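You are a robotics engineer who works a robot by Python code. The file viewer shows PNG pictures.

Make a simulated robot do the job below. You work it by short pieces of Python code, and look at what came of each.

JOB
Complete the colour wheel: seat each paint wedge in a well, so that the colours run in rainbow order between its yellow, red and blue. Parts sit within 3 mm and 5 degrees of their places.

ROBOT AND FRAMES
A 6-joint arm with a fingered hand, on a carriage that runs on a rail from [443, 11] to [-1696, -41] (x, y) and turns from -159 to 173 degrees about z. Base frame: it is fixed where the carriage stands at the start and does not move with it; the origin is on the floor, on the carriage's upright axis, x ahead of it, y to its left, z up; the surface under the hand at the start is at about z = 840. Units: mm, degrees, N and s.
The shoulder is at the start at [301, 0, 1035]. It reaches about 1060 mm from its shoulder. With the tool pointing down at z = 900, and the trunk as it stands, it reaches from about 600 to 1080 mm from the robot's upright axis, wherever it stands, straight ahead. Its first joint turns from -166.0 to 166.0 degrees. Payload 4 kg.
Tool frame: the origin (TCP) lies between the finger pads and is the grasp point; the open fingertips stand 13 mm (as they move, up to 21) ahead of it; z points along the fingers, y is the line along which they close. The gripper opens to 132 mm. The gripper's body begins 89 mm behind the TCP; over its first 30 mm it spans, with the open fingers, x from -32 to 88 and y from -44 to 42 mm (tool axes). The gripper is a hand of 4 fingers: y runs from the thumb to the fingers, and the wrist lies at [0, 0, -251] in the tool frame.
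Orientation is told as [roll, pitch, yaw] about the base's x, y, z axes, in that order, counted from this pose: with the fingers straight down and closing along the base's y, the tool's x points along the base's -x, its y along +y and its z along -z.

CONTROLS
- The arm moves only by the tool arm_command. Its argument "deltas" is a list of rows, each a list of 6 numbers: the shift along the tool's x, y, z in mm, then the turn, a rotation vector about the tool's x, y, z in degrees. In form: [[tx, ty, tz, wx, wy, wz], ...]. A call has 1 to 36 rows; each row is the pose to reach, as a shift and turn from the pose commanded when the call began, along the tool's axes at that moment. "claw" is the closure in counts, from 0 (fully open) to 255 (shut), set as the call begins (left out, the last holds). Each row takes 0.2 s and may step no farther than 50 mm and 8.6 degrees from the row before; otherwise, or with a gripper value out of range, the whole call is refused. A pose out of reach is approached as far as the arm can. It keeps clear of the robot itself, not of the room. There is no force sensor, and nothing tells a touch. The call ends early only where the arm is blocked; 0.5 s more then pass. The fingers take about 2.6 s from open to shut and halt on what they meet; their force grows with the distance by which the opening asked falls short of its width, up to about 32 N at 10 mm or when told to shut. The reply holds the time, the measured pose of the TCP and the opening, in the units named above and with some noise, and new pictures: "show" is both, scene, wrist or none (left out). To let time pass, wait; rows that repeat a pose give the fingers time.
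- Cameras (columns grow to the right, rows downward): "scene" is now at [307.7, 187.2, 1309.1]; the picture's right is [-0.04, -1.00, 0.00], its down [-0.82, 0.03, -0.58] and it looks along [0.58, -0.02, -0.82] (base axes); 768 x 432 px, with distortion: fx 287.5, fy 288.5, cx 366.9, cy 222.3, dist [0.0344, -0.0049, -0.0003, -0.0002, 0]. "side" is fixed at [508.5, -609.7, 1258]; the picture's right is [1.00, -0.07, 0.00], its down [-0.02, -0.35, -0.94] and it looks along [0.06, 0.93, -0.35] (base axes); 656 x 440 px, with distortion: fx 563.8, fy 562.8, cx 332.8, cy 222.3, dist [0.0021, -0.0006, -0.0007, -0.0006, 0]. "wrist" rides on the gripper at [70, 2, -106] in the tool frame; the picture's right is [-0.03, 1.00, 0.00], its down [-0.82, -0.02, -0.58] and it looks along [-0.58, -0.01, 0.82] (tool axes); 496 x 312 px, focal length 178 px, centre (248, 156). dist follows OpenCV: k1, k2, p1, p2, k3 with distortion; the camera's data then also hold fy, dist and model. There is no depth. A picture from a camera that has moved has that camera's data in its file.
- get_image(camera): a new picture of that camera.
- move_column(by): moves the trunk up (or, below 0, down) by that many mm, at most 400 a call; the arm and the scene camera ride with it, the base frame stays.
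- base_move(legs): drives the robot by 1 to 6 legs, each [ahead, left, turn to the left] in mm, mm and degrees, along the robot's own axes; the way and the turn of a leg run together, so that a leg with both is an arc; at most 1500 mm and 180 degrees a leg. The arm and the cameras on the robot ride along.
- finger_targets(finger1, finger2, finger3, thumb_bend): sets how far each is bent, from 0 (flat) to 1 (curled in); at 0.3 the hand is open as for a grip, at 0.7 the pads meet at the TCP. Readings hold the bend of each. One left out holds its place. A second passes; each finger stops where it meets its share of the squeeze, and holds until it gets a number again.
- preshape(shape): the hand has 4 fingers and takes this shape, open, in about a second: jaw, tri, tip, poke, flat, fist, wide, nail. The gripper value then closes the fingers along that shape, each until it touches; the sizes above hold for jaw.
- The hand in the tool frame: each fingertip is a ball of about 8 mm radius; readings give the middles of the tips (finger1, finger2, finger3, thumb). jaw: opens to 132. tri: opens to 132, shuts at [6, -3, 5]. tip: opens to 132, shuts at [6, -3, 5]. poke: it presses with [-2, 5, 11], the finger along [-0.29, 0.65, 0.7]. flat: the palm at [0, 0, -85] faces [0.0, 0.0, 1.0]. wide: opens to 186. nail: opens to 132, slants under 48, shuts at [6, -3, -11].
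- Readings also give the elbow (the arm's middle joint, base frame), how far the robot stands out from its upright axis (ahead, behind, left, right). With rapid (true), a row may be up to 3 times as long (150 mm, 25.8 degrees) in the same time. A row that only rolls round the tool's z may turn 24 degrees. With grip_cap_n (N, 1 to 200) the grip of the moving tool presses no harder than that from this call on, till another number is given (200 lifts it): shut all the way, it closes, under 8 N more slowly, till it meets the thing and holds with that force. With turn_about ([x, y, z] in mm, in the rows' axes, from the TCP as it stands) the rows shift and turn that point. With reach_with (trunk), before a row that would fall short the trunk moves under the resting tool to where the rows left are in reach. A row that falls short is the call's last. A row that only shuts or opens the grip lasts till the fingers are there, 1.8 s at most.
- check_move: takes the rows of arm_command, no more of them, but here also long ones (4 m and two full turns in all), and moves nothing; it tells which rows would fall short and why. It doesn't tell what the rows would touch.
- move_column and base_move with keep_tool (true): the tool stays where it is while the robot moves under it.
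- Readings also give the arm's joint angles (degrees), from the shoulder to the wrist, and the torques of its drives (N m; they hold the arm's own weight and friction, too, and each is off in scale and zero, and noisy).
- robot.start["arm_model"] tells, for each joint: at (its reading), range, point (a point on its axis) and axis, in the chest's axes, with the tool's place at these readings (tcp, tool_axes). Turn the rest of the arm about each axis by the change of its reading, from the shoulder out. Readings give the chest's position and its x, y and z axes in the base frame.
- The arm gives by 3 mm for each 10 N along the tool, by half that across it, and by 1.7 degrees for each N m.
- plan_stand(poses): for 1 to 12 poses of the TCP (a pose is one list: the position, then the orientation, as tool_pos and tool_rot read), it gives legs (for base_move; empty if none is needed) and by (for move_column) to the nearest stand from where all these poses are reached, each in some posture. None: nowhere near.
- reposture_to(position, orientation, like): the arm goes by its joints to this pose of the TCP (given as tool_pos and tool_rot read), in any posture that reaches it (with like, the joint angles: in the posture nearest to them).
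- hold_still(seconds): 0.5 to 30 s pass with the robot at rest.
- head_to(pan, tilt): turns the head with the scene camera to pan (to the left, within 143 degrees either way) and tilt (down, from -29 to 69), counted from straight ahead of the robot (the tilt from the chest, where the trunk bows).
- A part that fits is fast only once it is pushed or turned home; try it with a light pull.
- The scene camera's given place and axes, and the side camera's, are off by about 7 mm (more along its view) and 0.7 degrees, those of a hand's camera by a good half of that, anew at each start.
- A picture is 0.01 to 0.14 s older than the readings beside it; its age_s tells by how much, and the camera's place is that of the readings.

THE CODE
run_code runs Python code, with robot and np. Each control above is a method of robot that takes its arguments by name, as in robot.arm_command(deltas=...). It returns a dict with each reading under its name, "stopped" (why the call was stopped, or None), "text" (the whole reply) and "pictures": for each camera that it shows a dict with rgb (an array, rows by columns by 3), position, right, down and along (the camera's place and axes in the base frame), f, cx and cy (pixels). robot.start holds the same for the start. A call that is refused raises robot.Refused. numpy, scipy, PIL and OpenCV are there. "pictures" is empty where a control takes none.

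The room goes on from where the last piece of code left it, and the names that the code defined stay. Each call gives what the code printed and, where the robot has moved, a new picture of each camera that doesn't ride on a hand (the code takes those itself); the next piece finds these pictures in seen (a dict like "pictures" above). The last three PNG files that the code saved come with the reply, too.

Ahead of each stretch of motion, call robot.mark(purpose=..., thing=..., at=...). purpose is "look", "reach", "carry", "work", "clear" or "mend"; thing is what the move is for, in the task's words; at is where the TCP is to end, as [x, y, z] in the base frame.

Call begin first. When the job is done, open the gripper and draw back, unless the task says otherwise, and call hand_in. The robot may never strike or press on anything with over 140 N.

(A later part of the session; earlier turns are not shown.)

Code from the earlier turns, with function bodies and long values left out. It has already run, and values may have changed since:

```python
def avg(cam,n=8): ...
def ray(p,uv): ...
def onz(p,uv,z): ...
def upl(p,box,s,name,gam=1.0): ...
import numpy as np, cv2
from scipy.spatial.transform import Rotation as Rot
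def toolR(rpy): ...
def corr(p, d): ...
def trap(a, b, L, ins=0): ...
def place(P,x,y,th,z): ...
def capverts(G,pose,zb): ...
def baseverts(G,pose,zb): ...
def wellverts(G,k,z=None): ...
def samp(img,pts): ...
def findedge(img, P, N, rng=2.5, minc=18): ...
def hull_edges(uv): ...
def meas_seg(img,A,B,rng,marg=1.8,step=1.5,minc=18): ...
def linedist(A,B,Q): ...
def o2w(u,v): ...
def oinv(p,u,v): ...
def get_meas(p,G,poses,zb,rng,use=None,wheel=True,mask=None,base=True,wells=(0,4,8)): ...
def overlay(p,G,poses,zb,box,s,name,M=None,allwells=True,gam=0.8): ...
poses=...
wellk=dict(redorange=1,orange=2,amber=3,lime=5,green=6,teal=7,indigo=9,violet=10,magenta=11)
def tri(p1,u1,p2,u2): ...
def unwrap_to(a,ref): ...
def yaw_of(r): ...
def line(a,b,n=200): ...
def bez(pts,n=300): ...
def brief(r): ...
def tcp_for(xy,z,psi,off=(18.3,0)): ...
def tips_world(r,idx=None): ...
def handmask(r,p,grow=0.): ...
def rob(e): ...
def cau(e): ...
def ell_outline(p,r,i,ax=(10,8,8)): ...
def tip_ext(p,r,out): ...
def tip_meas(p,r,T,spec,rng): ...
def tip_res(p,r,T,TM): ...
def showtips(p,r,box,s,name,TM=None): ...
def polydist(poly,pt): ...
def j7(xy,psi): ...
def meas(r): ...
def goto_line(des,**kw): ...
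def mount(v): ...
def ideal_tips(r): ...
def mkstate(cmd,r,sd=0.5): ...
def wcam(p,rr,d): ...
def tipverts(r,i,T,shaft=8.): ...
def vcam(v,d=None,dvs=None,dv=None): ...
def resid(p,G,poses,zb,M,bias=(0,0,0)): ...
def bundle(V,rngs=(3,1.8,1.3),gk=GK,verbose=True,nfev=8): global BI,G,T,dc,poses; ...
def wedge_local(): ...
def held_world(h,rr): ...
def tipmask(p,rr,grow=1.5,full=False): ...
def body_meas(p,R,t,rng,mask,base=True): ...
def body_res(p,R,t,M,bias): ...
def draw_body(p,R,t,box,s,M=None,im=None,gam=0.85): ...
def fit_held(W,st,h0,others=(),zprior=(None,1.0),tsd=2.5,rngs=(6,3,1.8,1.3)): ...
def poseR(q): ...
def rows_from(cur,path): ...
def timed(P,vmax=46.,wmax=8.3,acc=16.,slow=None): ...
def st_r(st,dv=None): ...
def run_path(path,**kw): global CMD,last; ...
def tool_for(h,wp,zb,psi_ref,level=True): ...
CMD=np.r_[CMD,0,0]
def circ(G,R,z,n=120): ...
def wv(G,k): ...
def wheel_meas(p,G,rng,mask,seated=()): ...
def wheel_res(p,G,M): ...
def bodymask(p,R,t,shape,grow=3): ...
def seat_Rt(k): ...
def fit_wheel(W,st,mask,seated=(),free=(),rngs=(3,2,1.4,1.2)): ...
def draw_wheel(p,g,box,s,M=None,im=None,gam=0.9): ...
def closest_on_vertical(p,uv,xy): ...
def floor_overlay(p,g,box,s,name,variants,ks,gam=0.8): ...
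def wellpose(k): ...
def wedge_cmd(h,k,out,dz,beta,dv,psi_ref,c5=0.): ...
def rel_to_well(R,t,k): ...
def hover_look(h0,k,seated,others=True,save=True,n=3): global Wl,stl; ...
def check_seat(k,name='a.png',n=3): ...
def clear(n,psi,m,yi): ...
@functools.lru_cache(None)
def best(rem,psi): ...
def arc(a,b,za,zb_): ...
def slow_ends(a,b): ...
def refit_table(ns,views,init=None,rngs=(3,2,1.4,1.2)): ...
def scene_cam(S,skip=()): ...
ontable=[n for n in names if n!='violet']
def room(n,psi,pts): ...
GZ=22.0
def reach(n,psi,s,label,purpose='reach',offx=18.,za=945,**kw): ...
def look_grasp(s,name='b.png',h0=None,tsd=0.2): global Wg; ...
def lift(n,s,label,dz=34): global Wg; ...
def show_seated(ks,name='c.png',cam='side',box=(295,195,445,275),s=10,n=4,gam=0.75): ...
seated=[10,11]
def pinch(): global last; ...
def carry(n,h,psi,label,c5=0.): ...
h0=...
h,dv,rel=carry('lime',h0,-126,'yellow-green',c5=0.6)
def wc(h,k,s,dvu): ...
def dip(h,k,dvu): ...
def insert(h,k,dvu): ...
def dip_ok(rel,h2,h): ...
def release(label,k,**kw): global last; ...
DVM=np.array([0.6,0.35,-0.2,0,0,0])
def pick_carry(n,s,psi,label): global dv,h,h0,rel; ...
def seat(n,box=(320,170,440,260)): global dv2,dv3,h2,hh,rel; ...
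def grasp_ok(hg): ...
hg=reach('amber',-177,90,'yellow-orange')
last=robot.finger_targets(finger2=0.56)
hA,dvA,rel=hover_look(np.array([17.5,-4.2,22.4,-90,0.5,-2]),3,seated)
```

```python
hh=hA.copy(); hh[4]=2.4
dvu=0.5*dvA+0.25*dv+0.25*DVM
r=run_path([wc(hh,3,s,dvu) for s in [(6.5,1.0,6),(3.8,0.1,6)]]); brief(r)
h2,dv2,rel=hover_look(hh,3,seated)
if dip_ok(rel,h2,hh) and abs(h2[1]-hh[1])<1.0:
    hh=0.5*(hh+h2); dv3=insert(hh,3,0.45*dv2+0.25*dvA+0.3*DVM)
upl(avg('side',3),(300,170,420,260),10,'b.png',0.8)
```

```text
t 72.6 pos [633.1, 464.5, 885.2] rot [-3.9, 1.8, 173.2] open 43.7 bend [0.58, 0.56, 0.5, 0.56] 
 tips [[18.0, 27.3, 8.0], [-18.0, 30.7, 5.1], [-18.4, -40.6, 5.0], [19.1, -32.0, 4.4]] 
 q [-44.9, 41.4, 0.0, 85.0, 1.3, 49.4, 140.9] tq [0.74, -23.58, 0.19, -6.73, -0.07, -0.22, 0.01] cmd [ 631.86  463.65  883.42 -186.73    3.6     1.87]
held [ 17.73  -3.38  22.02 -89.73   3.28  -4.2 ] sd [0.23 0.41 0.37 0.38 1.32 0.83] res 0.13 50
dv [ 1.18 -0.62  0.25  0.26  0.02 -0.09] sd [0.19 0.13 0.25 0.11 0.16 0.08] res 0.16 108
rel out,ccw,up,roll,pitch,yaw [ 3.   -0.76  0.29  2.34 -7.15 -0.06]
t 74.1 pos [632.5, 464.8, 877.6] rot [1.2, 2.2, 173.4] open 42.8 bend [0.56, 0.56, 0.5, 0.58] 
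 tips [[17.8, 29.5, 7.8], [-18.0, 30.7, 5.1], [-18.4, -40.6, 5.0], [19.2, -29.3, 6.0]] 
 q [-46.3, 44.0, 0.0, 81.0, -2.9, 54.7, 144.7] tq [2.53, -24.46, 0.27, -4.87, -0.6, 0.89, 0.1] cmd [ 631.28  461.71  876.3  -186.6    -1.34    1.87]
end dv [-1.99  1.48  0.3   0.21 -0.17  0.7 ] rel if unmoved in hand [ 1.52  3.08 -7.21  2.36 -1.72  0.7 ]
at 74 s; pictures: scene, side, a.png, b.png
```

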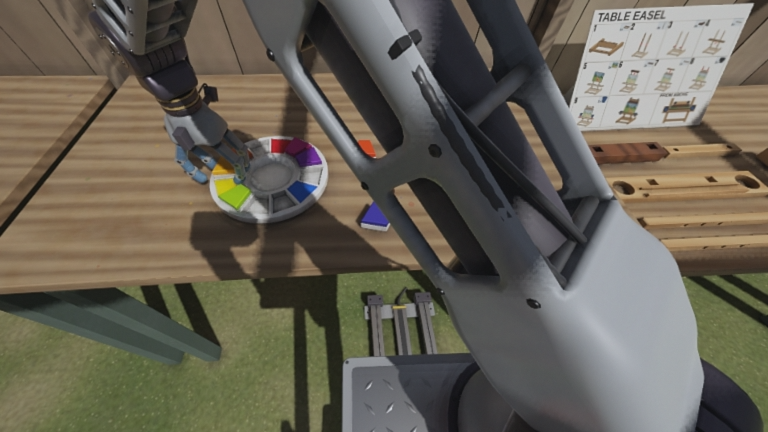

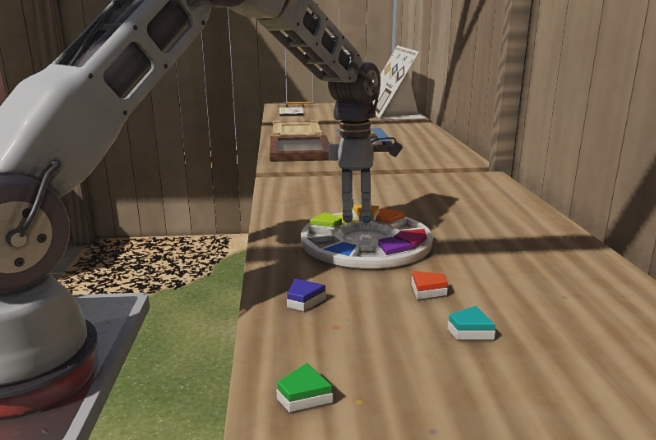

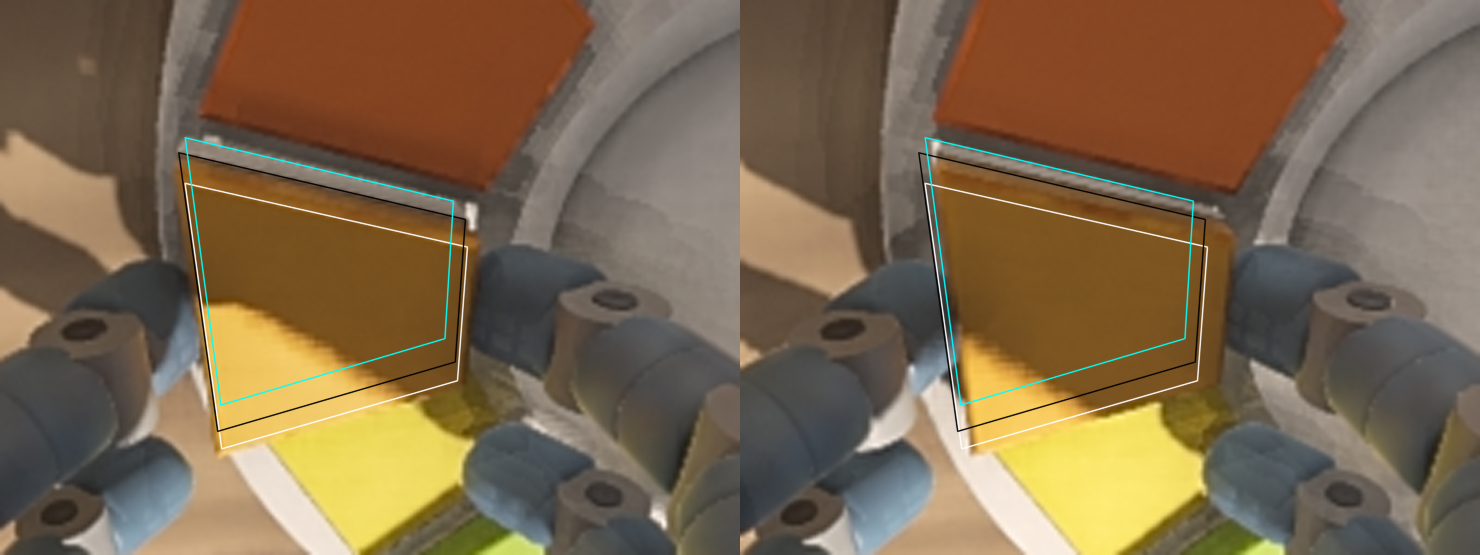

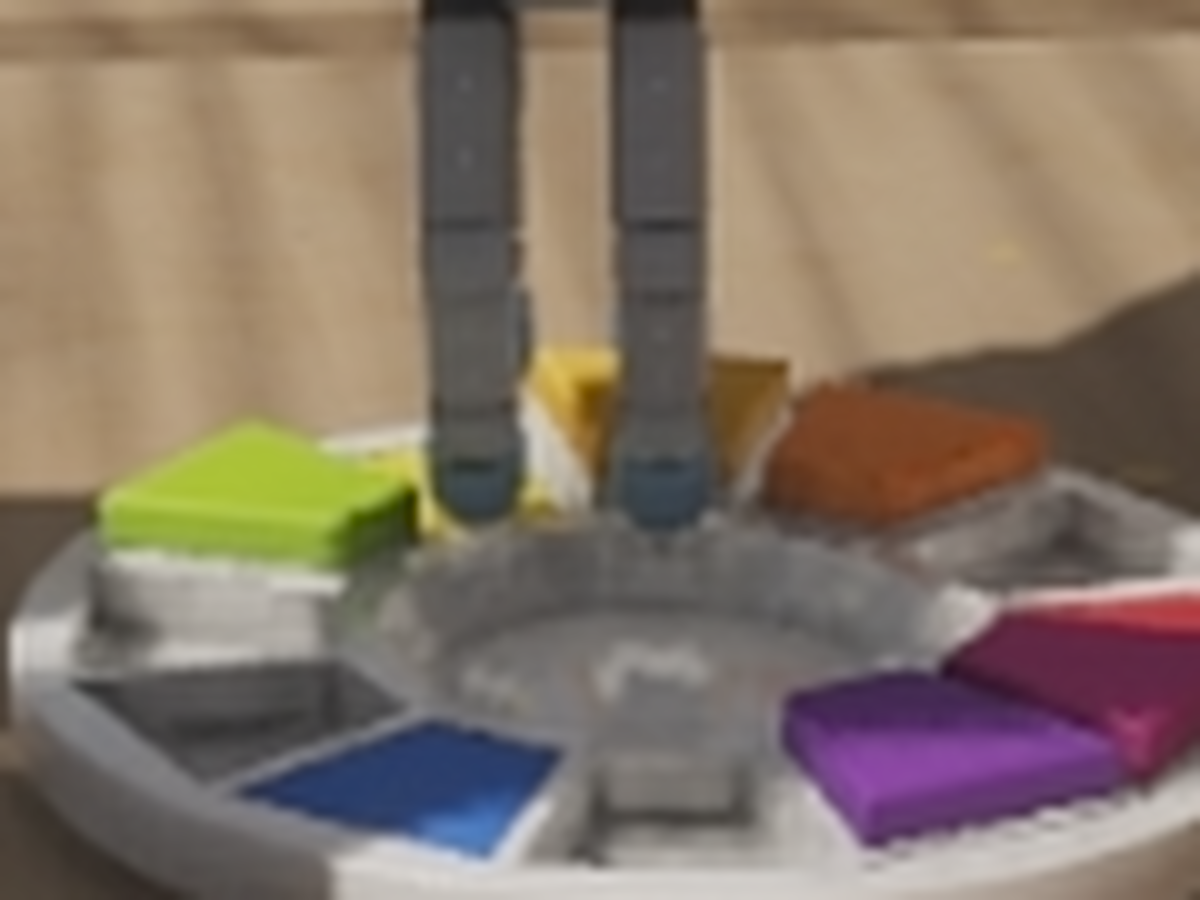

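```python
release('yellow-orange',3)
```

```text
t 75.2 pos [631.4, 462.9, 877.8] rot [1.3, 2.0, 173.1] open 67.3 bend [0.5, 0.56, 0.5, 0.5] 
 tips [[17.7, 41.5, 6.4], [-18.0, 30.7, 5.1], [-18.4, -40.6, 5.0], [17.6, -41.3, 4.5]] 
 q [-46.2, 44.0, 0.0, 81.3, -2.9, 54.6, 144.7] tq [0.43, -27.0, 0.24, -7.3, -0.05, -0.09, 0.03] cmd [ 631.28  461.71  876.3  -186.6    -1.34    1.87]
dv [ 1.32  0.34 -0.4   0.16  0.02 -0.28]
at 75 s; pictures: scene, side, a.png, c.png
```

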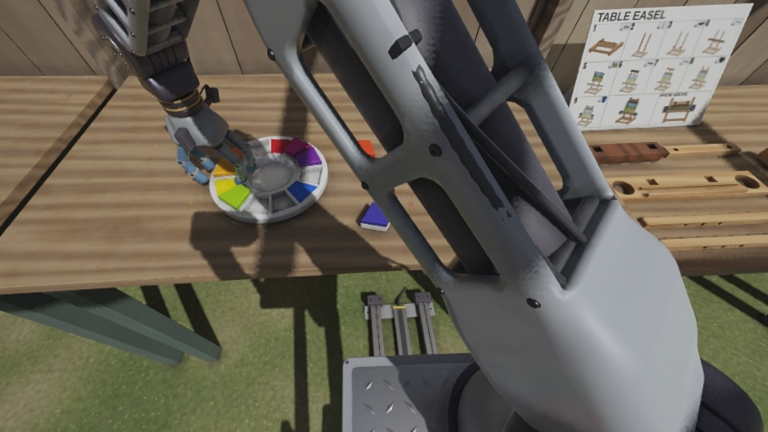

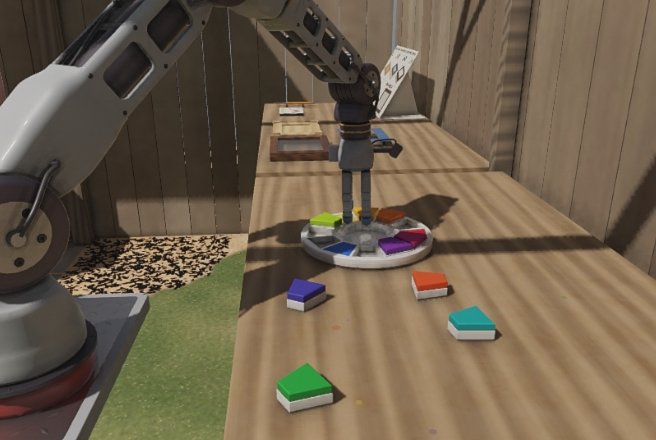

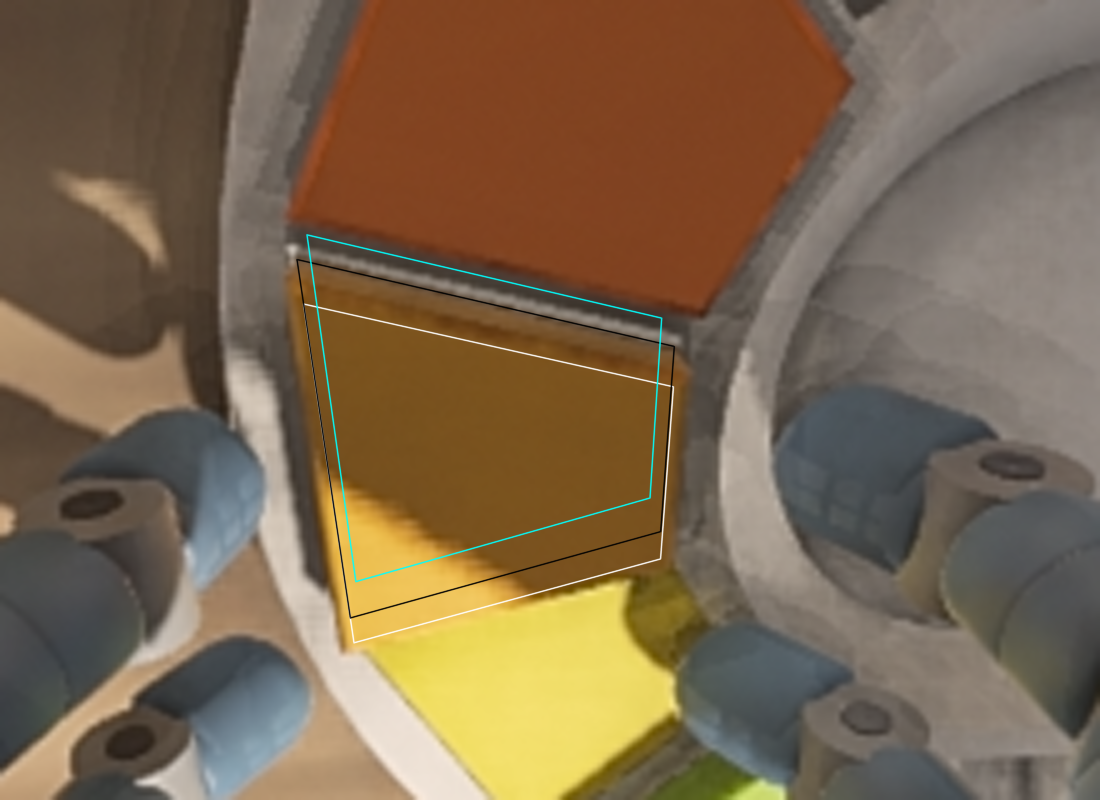

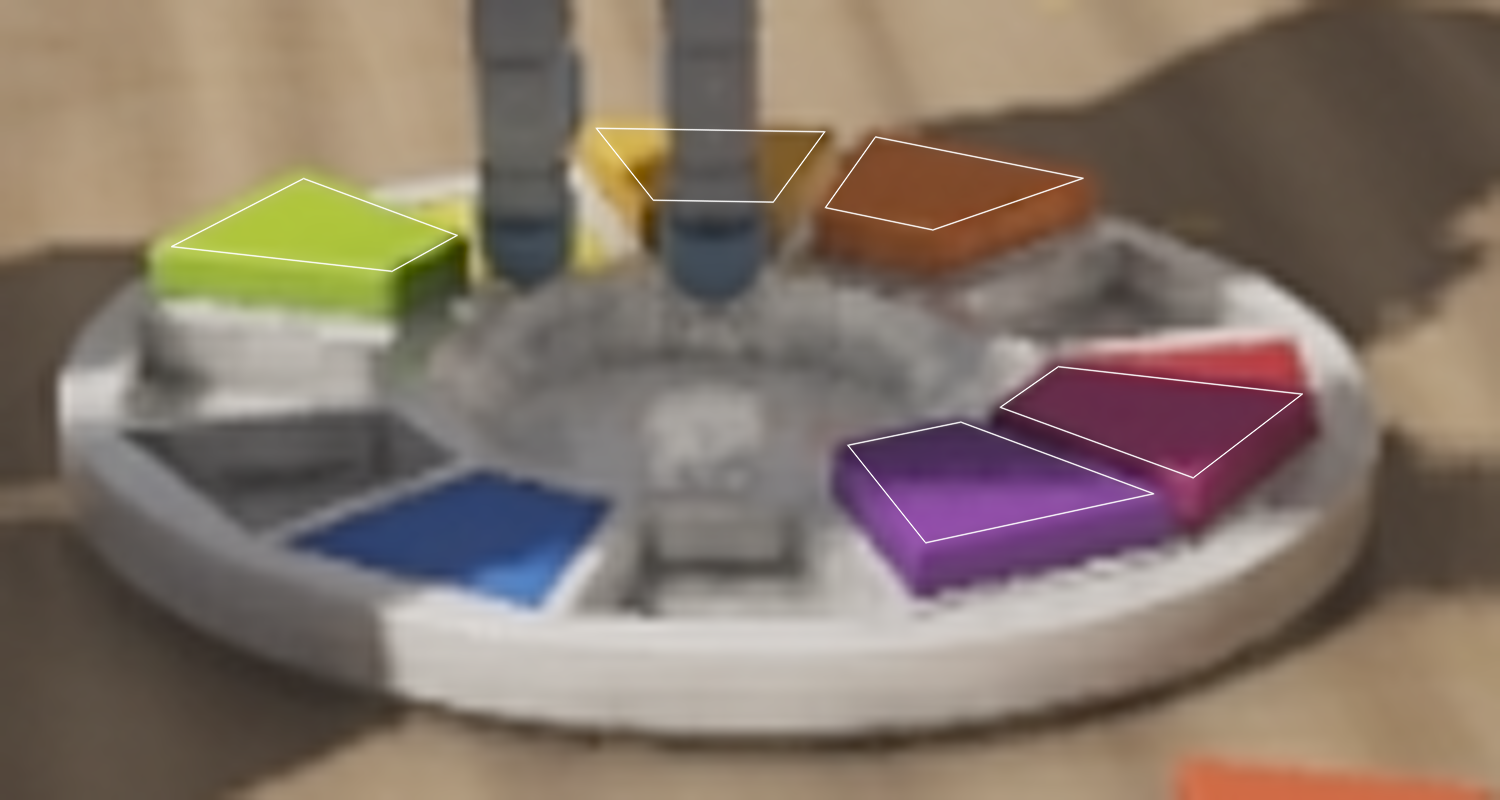

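```python
def pick_carry(n,s,psi,label):
    global h0,h,dv,rel
    if not pinch(): print('pinch doubtful'); return
    h0,ok=lift(n,s,label)
    if not (41<last['opening']<44.6 and abs(h0[0]-18)<2.5 and 21<h0[2]<25 and abs(h0[5])<6): print('hold doubtful'); return
    tp=np.array(last['fingertips']); ym=(tp[0,1]+tp[3,1])/2-0.55
    if abs(h0[1]-ym)>0.6: h0[1]=0.5*(h0[1]+ym)
    h0[4]=0.5*(h0[4]+3.6)
    h,dv,rel=carry(n,h0,psi,label,c5=0.4 if abs(h0[5])>4 else 0.)
DVM=np.array([0.8,0.0,-0.15,0,0,0])
hg=reach('green',-239.6,90,'green')
if grasp_ok(hg): pick_carry('green',90,-96,'green')
```

```text
16 every row is in reach
t 79.0 pos [500.5, -58.4, 865.9] rot [0.1, -0.1, 120.3] open 66.8 bend [0.5, 0.56, 0.5, 0.5] 
 tips [[18.6, 41.6, 4.9], [-18.0, 30.7, 5.1], [-18.4, -40.6, 5.0], [17.6, -41.3, 4.5]] 
 q [10.0, 12.9, 0.0, 141.4, 0.1, 25.7, 139.6] tq [0.35, -12.57, 0.21, -4.66, 0.07, 0.01, 0.05] cmd [ 501.33  -61.06  865.74 -239.55    0.      0.  ]
in tool [ 18.54   0.35  22.44 -90.36   0.03  -0.05] 0.16 70
pinch open 43.4 [18.1, 29.2, 9.2] [18.0, -27.1, 6.4]
t 81.3 pos [501.6, -60.5, 900.8] rot [-0.2, 0.0, 120.3] open 43.4 bend [0.54, 0.56, 0.5, 0.59] 
 tips [[17.7, 33.1, 8.9], [-18.0, 30.7, 5.1], [-18.4, -40.6, 5.0], [18.1, -25.2, 5.6]] 
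 q [10.1, 8.3, 0.0, 139.7, 0.1, 32.0, 139.6] tq [0.12, -12.32, 0.35, -4.91, 0.07, 0.04, 0.03] cmd [ 501.33  -61.06  899.74 -239.55    0.      0.  ]
in tool [ 18.44   2.58  23.95 -90.08   3.39  -0.6 ] [0.21 0.27 0.4  0.35 0.79 0.59] 0.08 60
21 every row is in reach
t 85.9 pos [546.5, 368.1, 897.3] rot [-2.6, 0.0, -96.3] open 43.4 bend [0.54, 0.56, 0.5, 0.59] 
 tips [[17.7, 33.1, 8.9], [-18.0, 30.7, 5.1], [-18.4, -40.6, 5.0], [18.1, -25.2, 5.6]] 
 q [-43.6, 28.9, 0.0, 106.3, 2.8, 46.3, 48.1] tq [0.57, -21.93, 0.1, -6.68, 0.16, -0.09, -0.01] cmd [546.38 368.38 896.41 -96.22   2.51   0.  ]
held [ 18.64   3.06  23.65 -89.52   2.91  -2.56] sd [0.21 0.39 0.38 0.37 1.11 0.72] res 0.3 59
dv [ 0.97 -0.87 -0.74 -0.06  0.16 -0.19] sd [0.13 0.13 0.21 0.12 0.1  0.07] res 0.14 179
rel out,ccw,up,roll,pitch,yaw [ 3.66  0.69  9.68  2.61 -5.58  0.43]
at 86 s; pictures: scene, side, b.png, a.png
```

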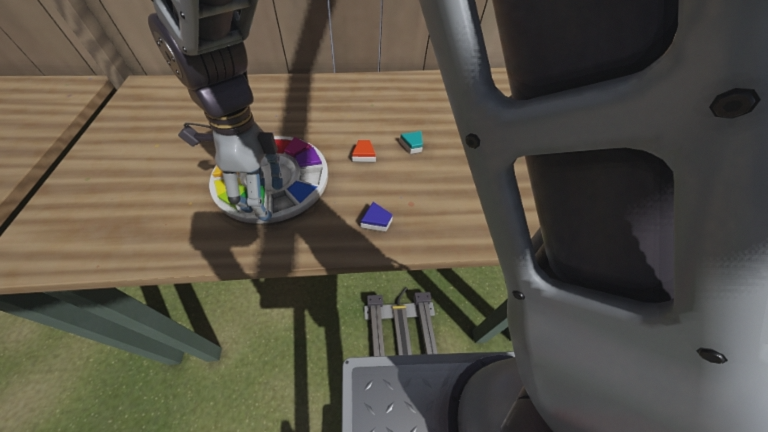

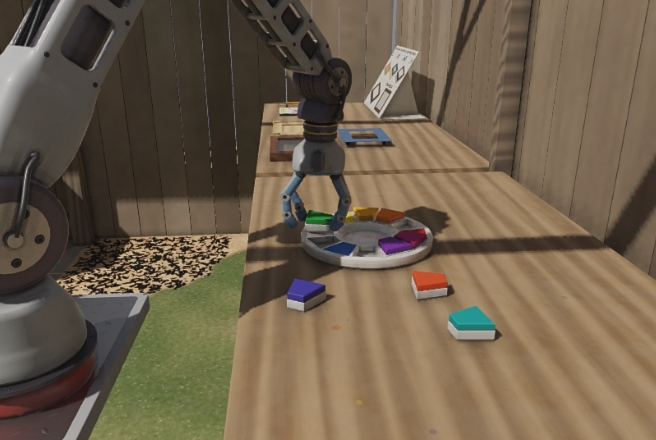

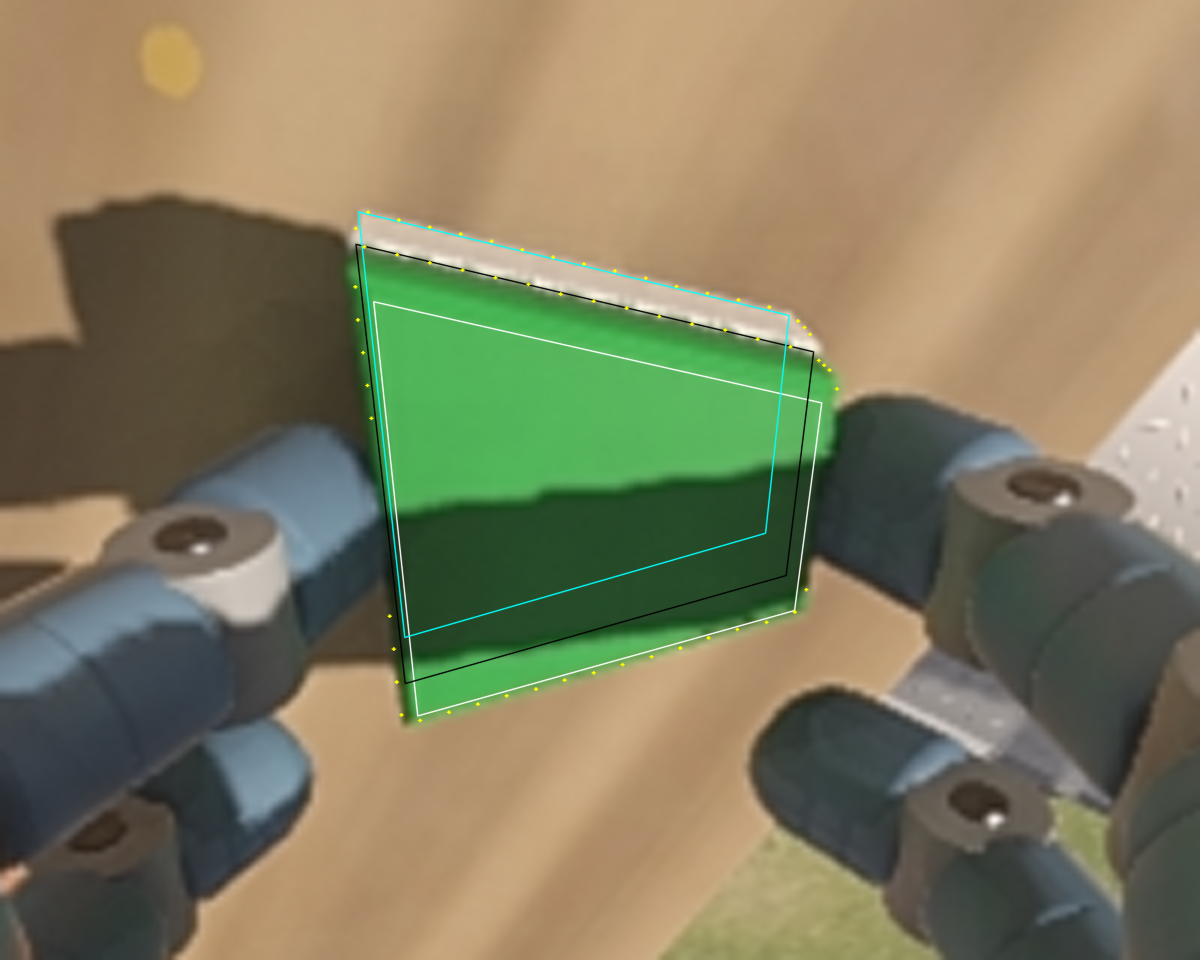

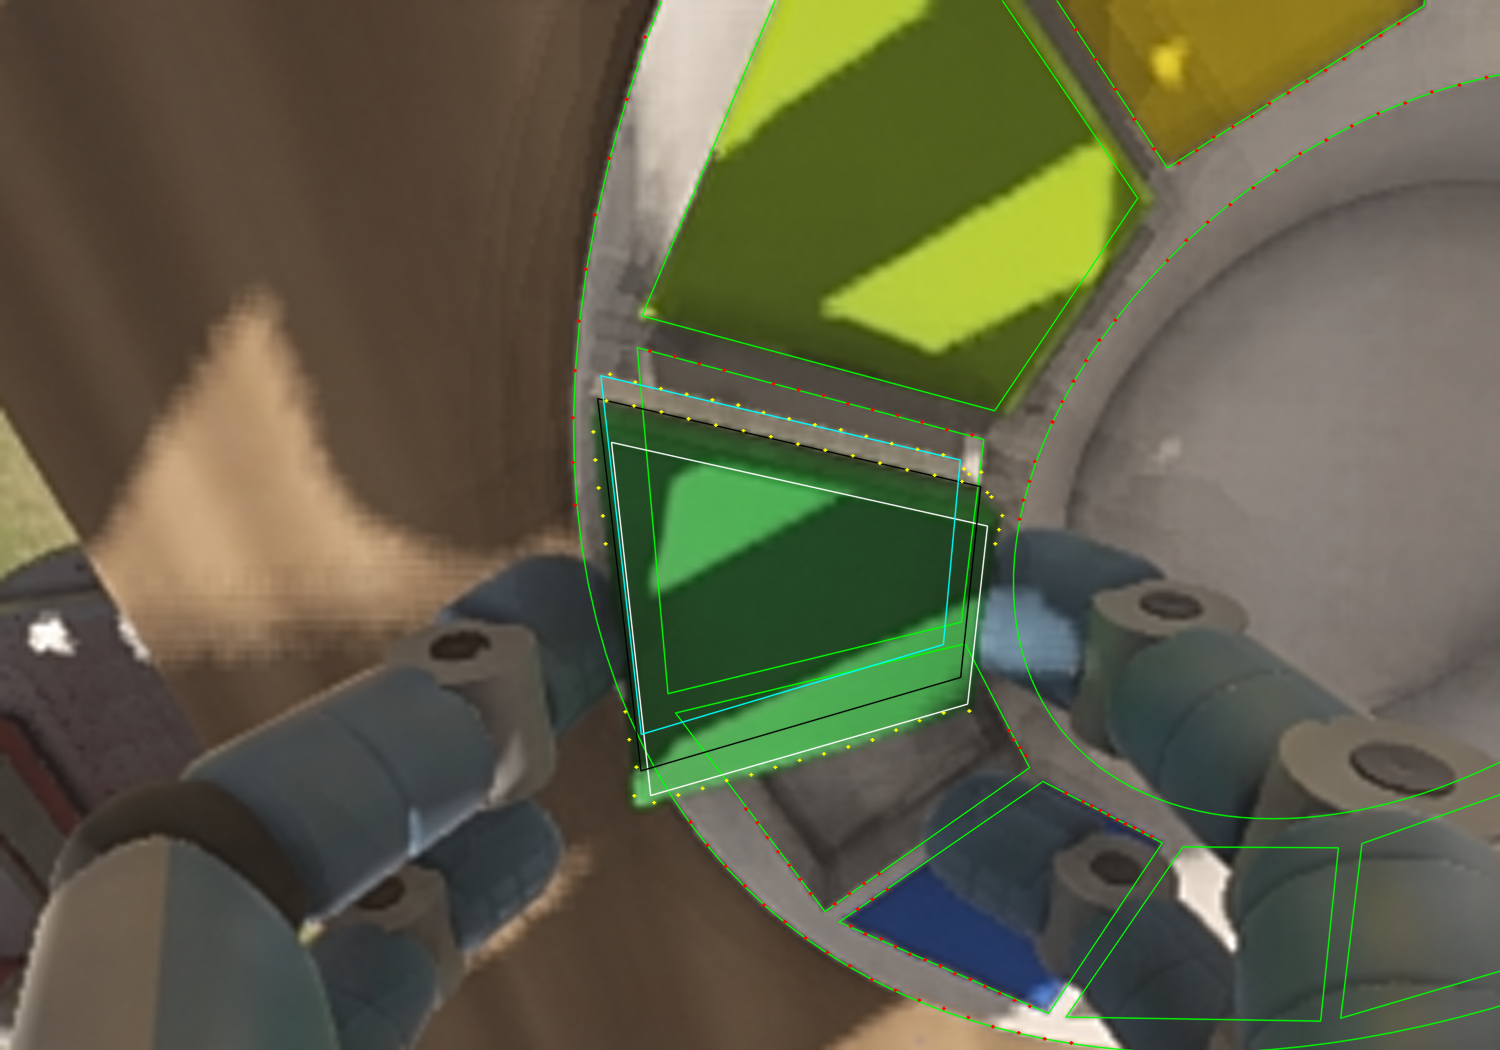

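```python
seat('green',box=(270,180,390,270))
```

```text
t 86.7 pos [546.2, 368.0, 886.8] rot [-2.5, 0.3, -96.4] open 43.4 bend [0.54, 0.56, 0.5, 0.59] 
 tips [[17.7, 33.1, 8.9], [-18.0, 30.7, 5.1], [-18.4, -40.6, 5.0], [18.1, -25.2, 5.6]] 
 q [-43.7, 29.7, 0.0, 106.7, 2.9, 45.1, 48.1] tq [0.87, -21.58, 0.25, -6.33, 0.08, -0.08, -0.03] cmd [546.3  368.83 886.84 -96.39   2.8    0.  ]
held [ 18.53   3.    23.51 -89.56   2.78  -3.07] sd [0.23 0.45 0.37 0.43 1.33 0.83] res 0.34 56
dv [ 1.17 -0.86 -0.07 -0.06 -0.06 -0.14] sd [0.12 0.18 0.19 0.12 0.09 0.09] res 0.1 153
rel out,ccw,up,roll,pitch,yaw [ 3.64  0.33  0.92  3.09 -5.53  0.29]
t 88.2 pos [549.9, 368.3, 878.9] rot [1.3, 0.2, -96.4] open 43.3 bend [0.54, 0.56, 0.5, 0.59] 
 tips [[17.7, 33.1, 8.9], [-18.0, 30.7, 5.1], [-18.4, -40.6, 5.0], [18.1, -25.2, 5.6]] 
 q [-44.9, 29.6, 0.0, 108.5, -1.5, 41.0, 52.5] tq [0.32, -21.83, 0.1, -6.92, 0.16, -0.53, 0.0] cmd [548.61 368.66 878.79 -96.48  -1.56   0.  ]
end dv [ 1.77  0.09  0.17 -0.05  0.31  0.04] rel if unmoved in hand [-0.81 -0.77 -6.9   2.15 -1.81  0.13]
at 88 s; pictures: scene, side, a.png, b.png
```

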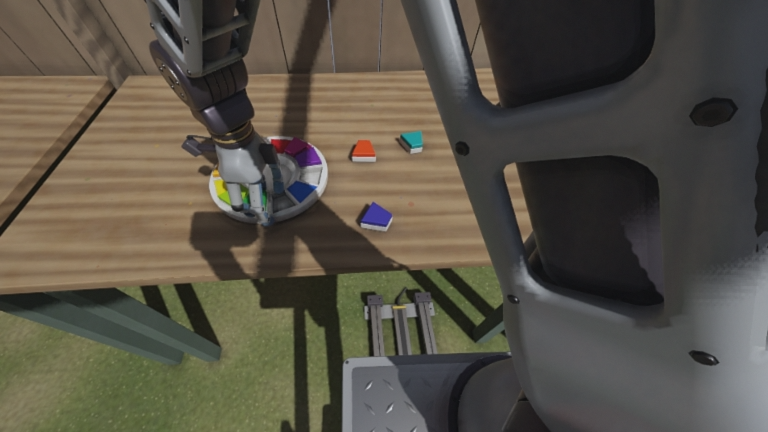

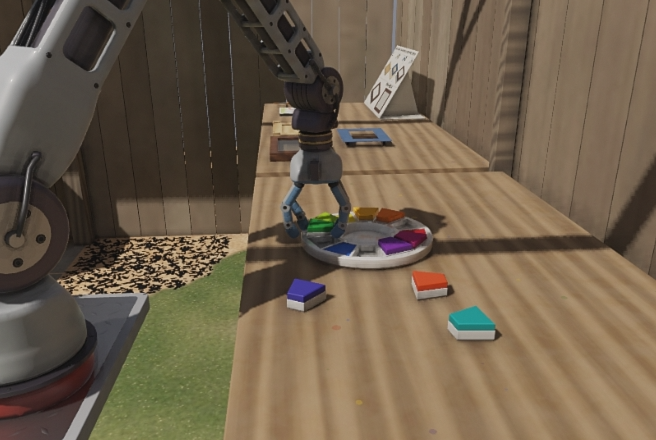

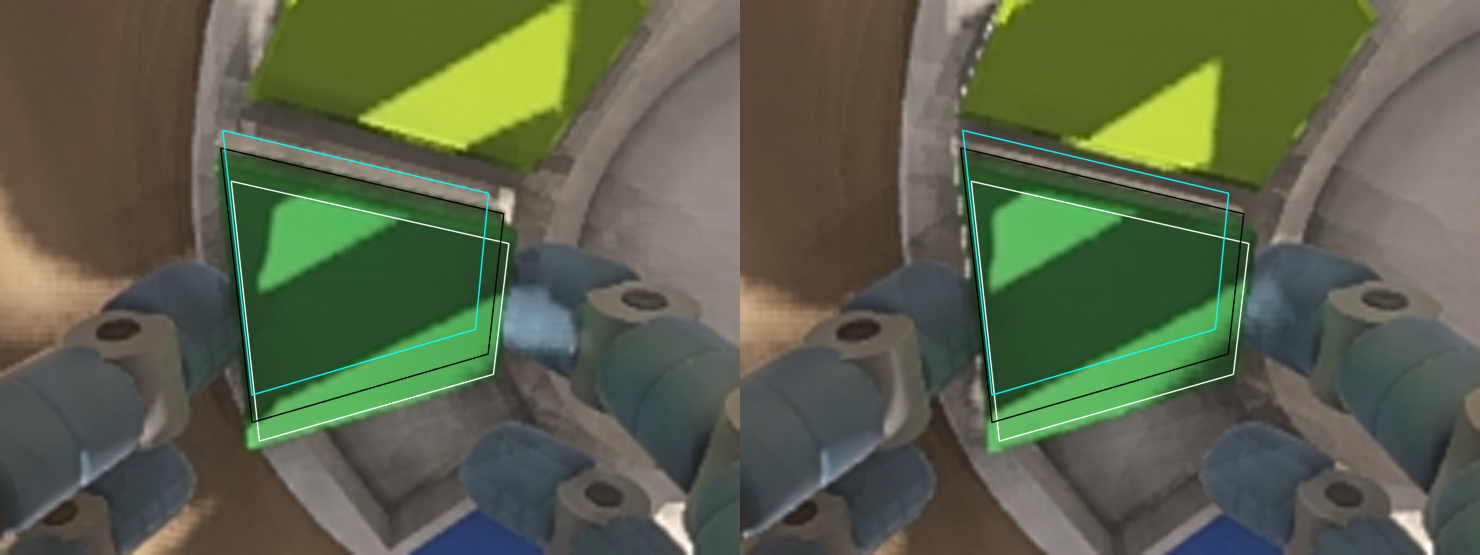

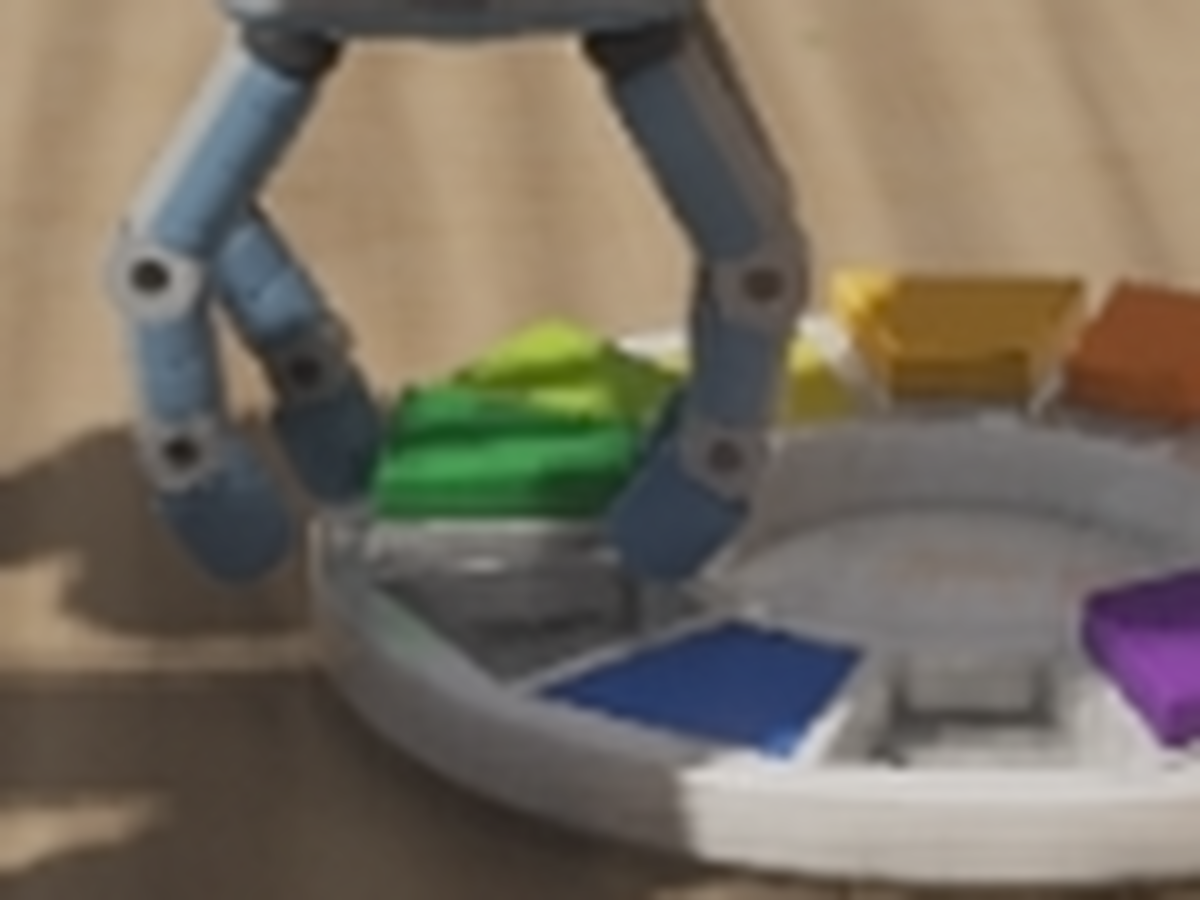

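```python
release('green',6,finger2=0.45,finger3=0.35)
hn=np.array([18.4,2.7,23.2,90,3.5,0])
for n,p1,p2 in (('teal',-79,114),('redorange',87,-66),('indigo',-28,-186)):
    p1=unwrap_to(poses[n][2]-90,p1); wp=wellpose(wellk[n])
    qs=[np.r_[600,200,950,(CMD[3]+p1)/2,0,0],np.r_[tcp_for(poses[n],900,p1),0,0],np.r_[(poses[n][:2]+wp[:2])/2,930,(p1+p2)/2,0,0]]+[wedge_cmd(hn,wellk[n],*s,DVM,p2) for s in [(4,10,6),(0,-7,1.5)]]
    print(n,qs[-2].round(1),robot.check_move(deltas=rows_from(CMD,qs))['text'].split('\n')[0])
    room(n,p1,[(0,46),(0,-46),(-36,52),(-36,-68)]) if len(ontable)>1 else None
```

```text
t 89.2 pos [549.9, 368.4, 878.8] rot [1.2, 0.2, -96.4] open 67.7 bend [0.5, 0.45, 0.35, 0.49] 
 tips [[18.0, 42.5, 6.5], [-18.3, 49.1, 4.7], [-18.0, -65.0, 5.2], [17.9, -41.4, 5.1]] 
 q [-44.9, 29.6, 0.0, 108.5, -1.4, 41.0, 52.5] tq [0.38, -21.28, 0.13, -6.25, 0.01, -0.07, 0.03] cmd [548.61 368.66 878.79 -96.48  -1.56   0.  ]
dv [ 1.76  0.16  0.07 -0.04  0.33  0.03]
teal [556.  359.5 894.8 113.7  -9.5  -0. ] would fall short: row 4, 5 (row 4: joint 6 at its end (1 is at the shoulder); short by 18.0 mm and 23.0 degrees; another posture of the arm reaches the last pose; with reach_with the robot looks for a place from which the rows are in reach)
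(0, 46) redorange 107.5
(0, -46) redorange 104.0
(-36, 52) redorange 143.9
(-36, -68) redorange 143.6
redorange [725.  393.5 894.8 -66.3  -9.5  -0. ] would fall short: row 2, 3 (row 2: joint 6 at its end (1 is at the shoulder); short by 12.0 mm and 29.0 degrees; another posture of the arm reaches the last pose; with reach_with the robot looks for a place from which the rows are in reach)
(0, 46) indigo 118.5
(0, -46) teal 87.3
(-36, 52) indigo 124.5
(-36, -68) teal 124.8
indigo [ 612.9  294.8  894.8 -186.3   -9.5   -0. ] every row is in reach
(0, 46) redorange 153.3
(0, -46) redorange 198.3
(-36, 52) redorange 118.2
(-36, -68) redorange 188.3
at 89 s; pictures: scene, side, a.png, c.png
```

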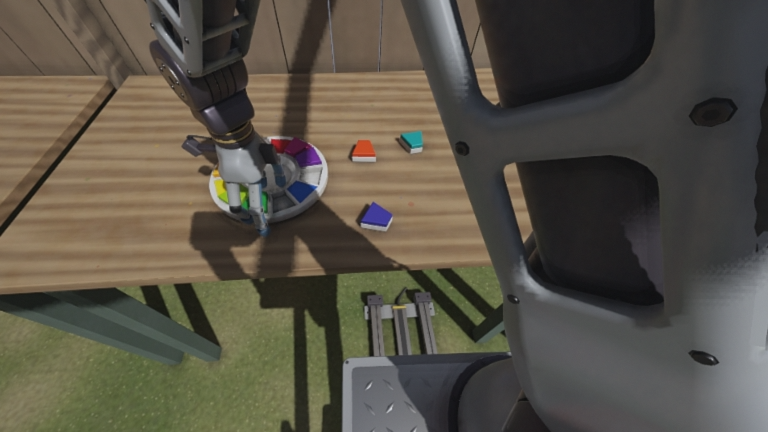

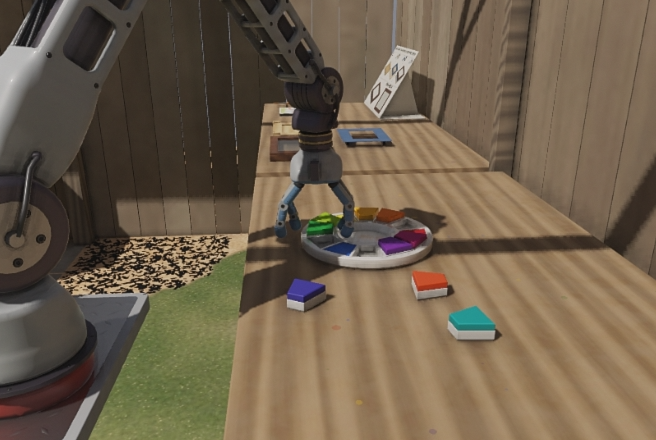

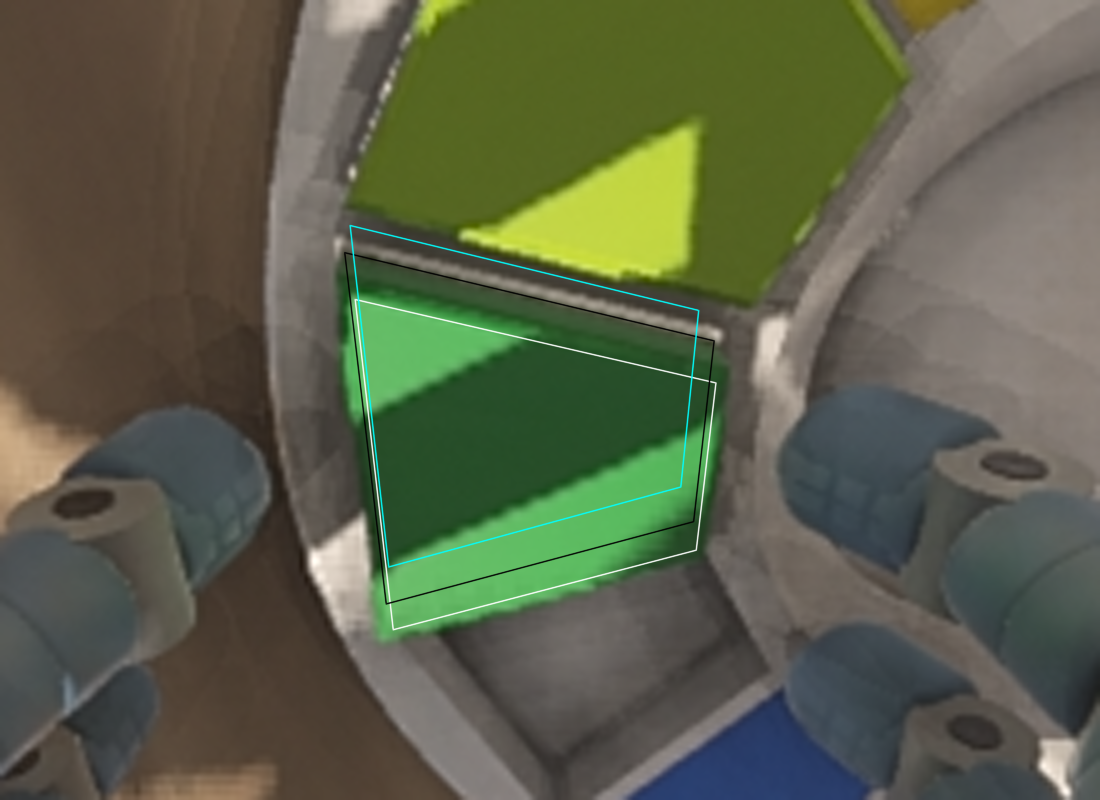

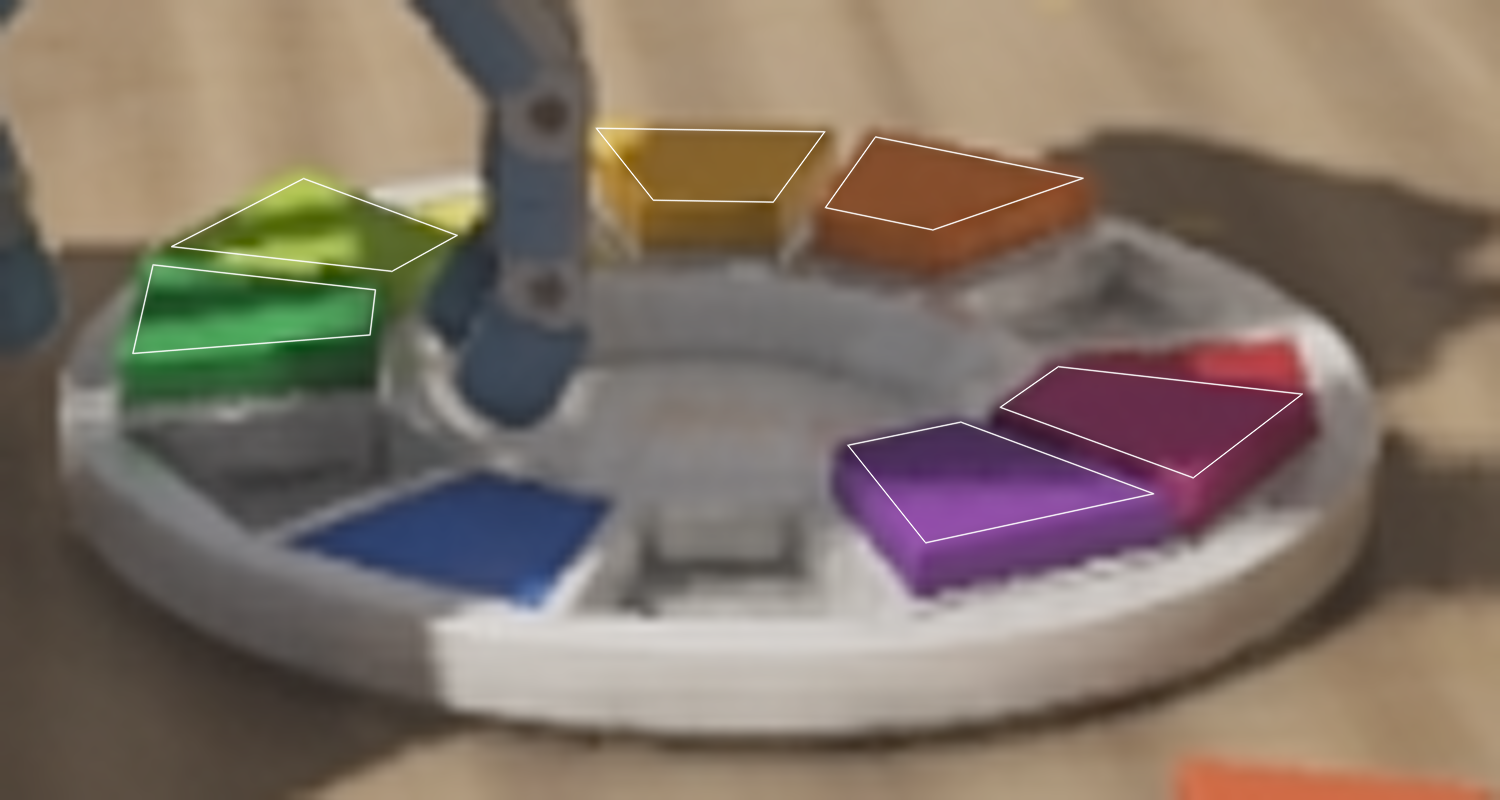

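```python
def rows_from(cur,path):
    R=poseR(cur); out=[]; prev=np.zeros(3)
    for q in path:
        d=R.T@(np.array(q[:3])-cur[:3]); w=np.degrees(Rot.from_matrix(R.T@poseR(q)).as_rotvec()); a=np.linalg.norm(w)
        if a>1e-6:
            alt=w/a*(a-360); want=-(q[3]-cur[3])
            if abs(alt[2]-want)<abs(w[2]-want): w=alt
        out.append([*np.round(d,2).tolist(),*np.round(w,3).tolist()])
    return out
for n,p1,p2 in (('teal',-79,114),('redorange',87,-66)):
    p1=unwrap_to(poses[n][2]-90,p1); wp=wellpose(wellk[n])
    qs=[np.r_[600,200,950,(CMD[3]+p1)/2,0,0],np.r_[tcp_for(poses[n],900,p1),0,0],np.r_[(poses[n][:2]+wp[:2])/2,930,(p1+p2)/2,0,0]]+[wedge_cmd(hn,wellk[n],*s,DVM,p2) for s in [(4,10,6),(0,-7,1.5)]]
    print(n,robot.check_move(deltas=rows_from(CMD,qs))['text'].split('\n')[0])
```

```text
teal every row is in reach
redorange every row is in reach
at 89 s; pictures: scene, side
```

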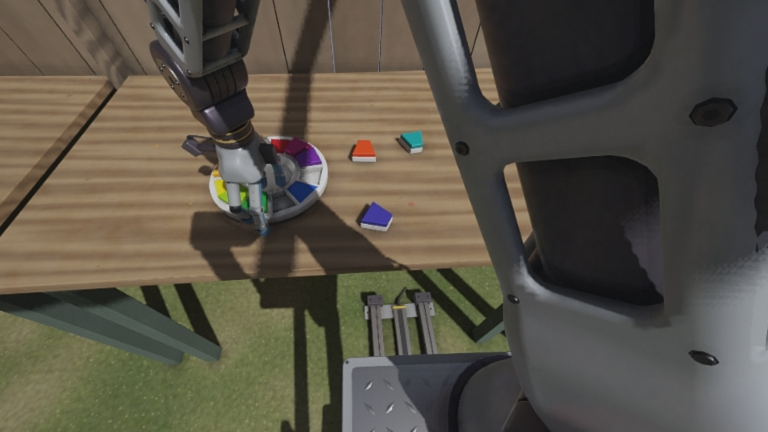

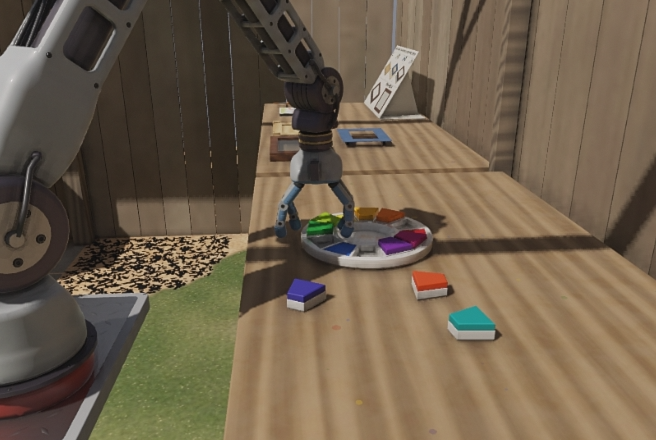

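```python
DVM=np.array([1.0,-0.1,-0.15,0,0,0])
hg=reach('teal',-79,-90,'blue-green')
if grasp_ok(hg): pick_carry('teal',-90,114,'blue-green')
```

```text
13 every row is in reach
t 92.1 pos [743.0, 31.9, 865.0] rot [-0.2, -0.1, -79.0] open 67.6 bend [0.5, 0.45, 0.35, 0.49] 
 tips [[18.0, 42.5, 6.5], [-18.3, 49.1, 4.7], [-18.1, -65.7, 5.3], [17.9, -41.4, 5.1]] 
 q [-3.4, 35.7, 0.0, 99.7, 0.0, 44.8, -7.6] tq [0.32, -23.8, 0.25, -6.35, -0.03, -0.09, 0.06] cmd [743.86  31.78 865.74 -78.86   0.     0.  ]
in tool [17.51  0.45 21.13 90.07 -0.03 -0.07] 0.22 78
pinch open 43.3 [17.9, 32.2, 7.9] [18.1, -25.4, 5.4]
t 94.5 pos [743.5, 31.7, 899.8] rot [-0.1, 0.0, -78.9] open 43.3 bend [0.53, 0.45, 0.35, 0.59] 
 tips [[18.6, 33.7, 9.0], [-18.3, 49.1, 4.7], [-18.1, -65.7, 5.3], [18.9, -24.4, 3.6]] 
 q [-3.3, 32.9, 0.0, 98.4, 0.0, 48.9, -7.6] tq [0.33, -23.34, 0.22, -7.24, 0.03, 0.06, 0.04] cmd [743.86  31.78 899.74 -78.86   0.     0.  ]
in tool [17.3   3.63 22.46 90.49  3.98 -1.03] [0.2  0.27 0.4  0.4  0.85 0.62] 0.25 56
27 every row is in reach
t 100.2 pos [557.9, 359.8, 893.2] rot [9.6, 0.0, 113.2] open 43.1 bend [0.53, 0.45, 0.35, 0.59] 
 tips [[18.6, 33.7, 9.0], [-18.3, 49.1, 4.7], [-18.1, -65.7, 5.3], [18.9, -24.4, 3.6]] 
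 q [-41.6, 33.2, 0.0, 99.7, 3.7, 56.3, -163.8] tq [0.73, -23.34, 0.19, -6.88, 0.14, 0.07, 0.05] cmd [557.18 358.99 893.86 113.2   -9.79   0.  ]
held [17.14  3.69 22.5  90.79  2.49 -1.58] sd [0.19 0.3  0.39 0.47 1.1  0.63] res 0.16 52
dv [ 1.64 -0.84 -0.63  0.06 -0.13 -0.05] sd [0.13 0.12 0.21 0.12 0.11 0.08] res 0.12 148
rel out,ccw,up,roll,pitch,yaw [ 3.75  0.75  9.47 -1.67 -7.14  0.11]
at 100 s; pictures: scene, side, b.png, a.png
```

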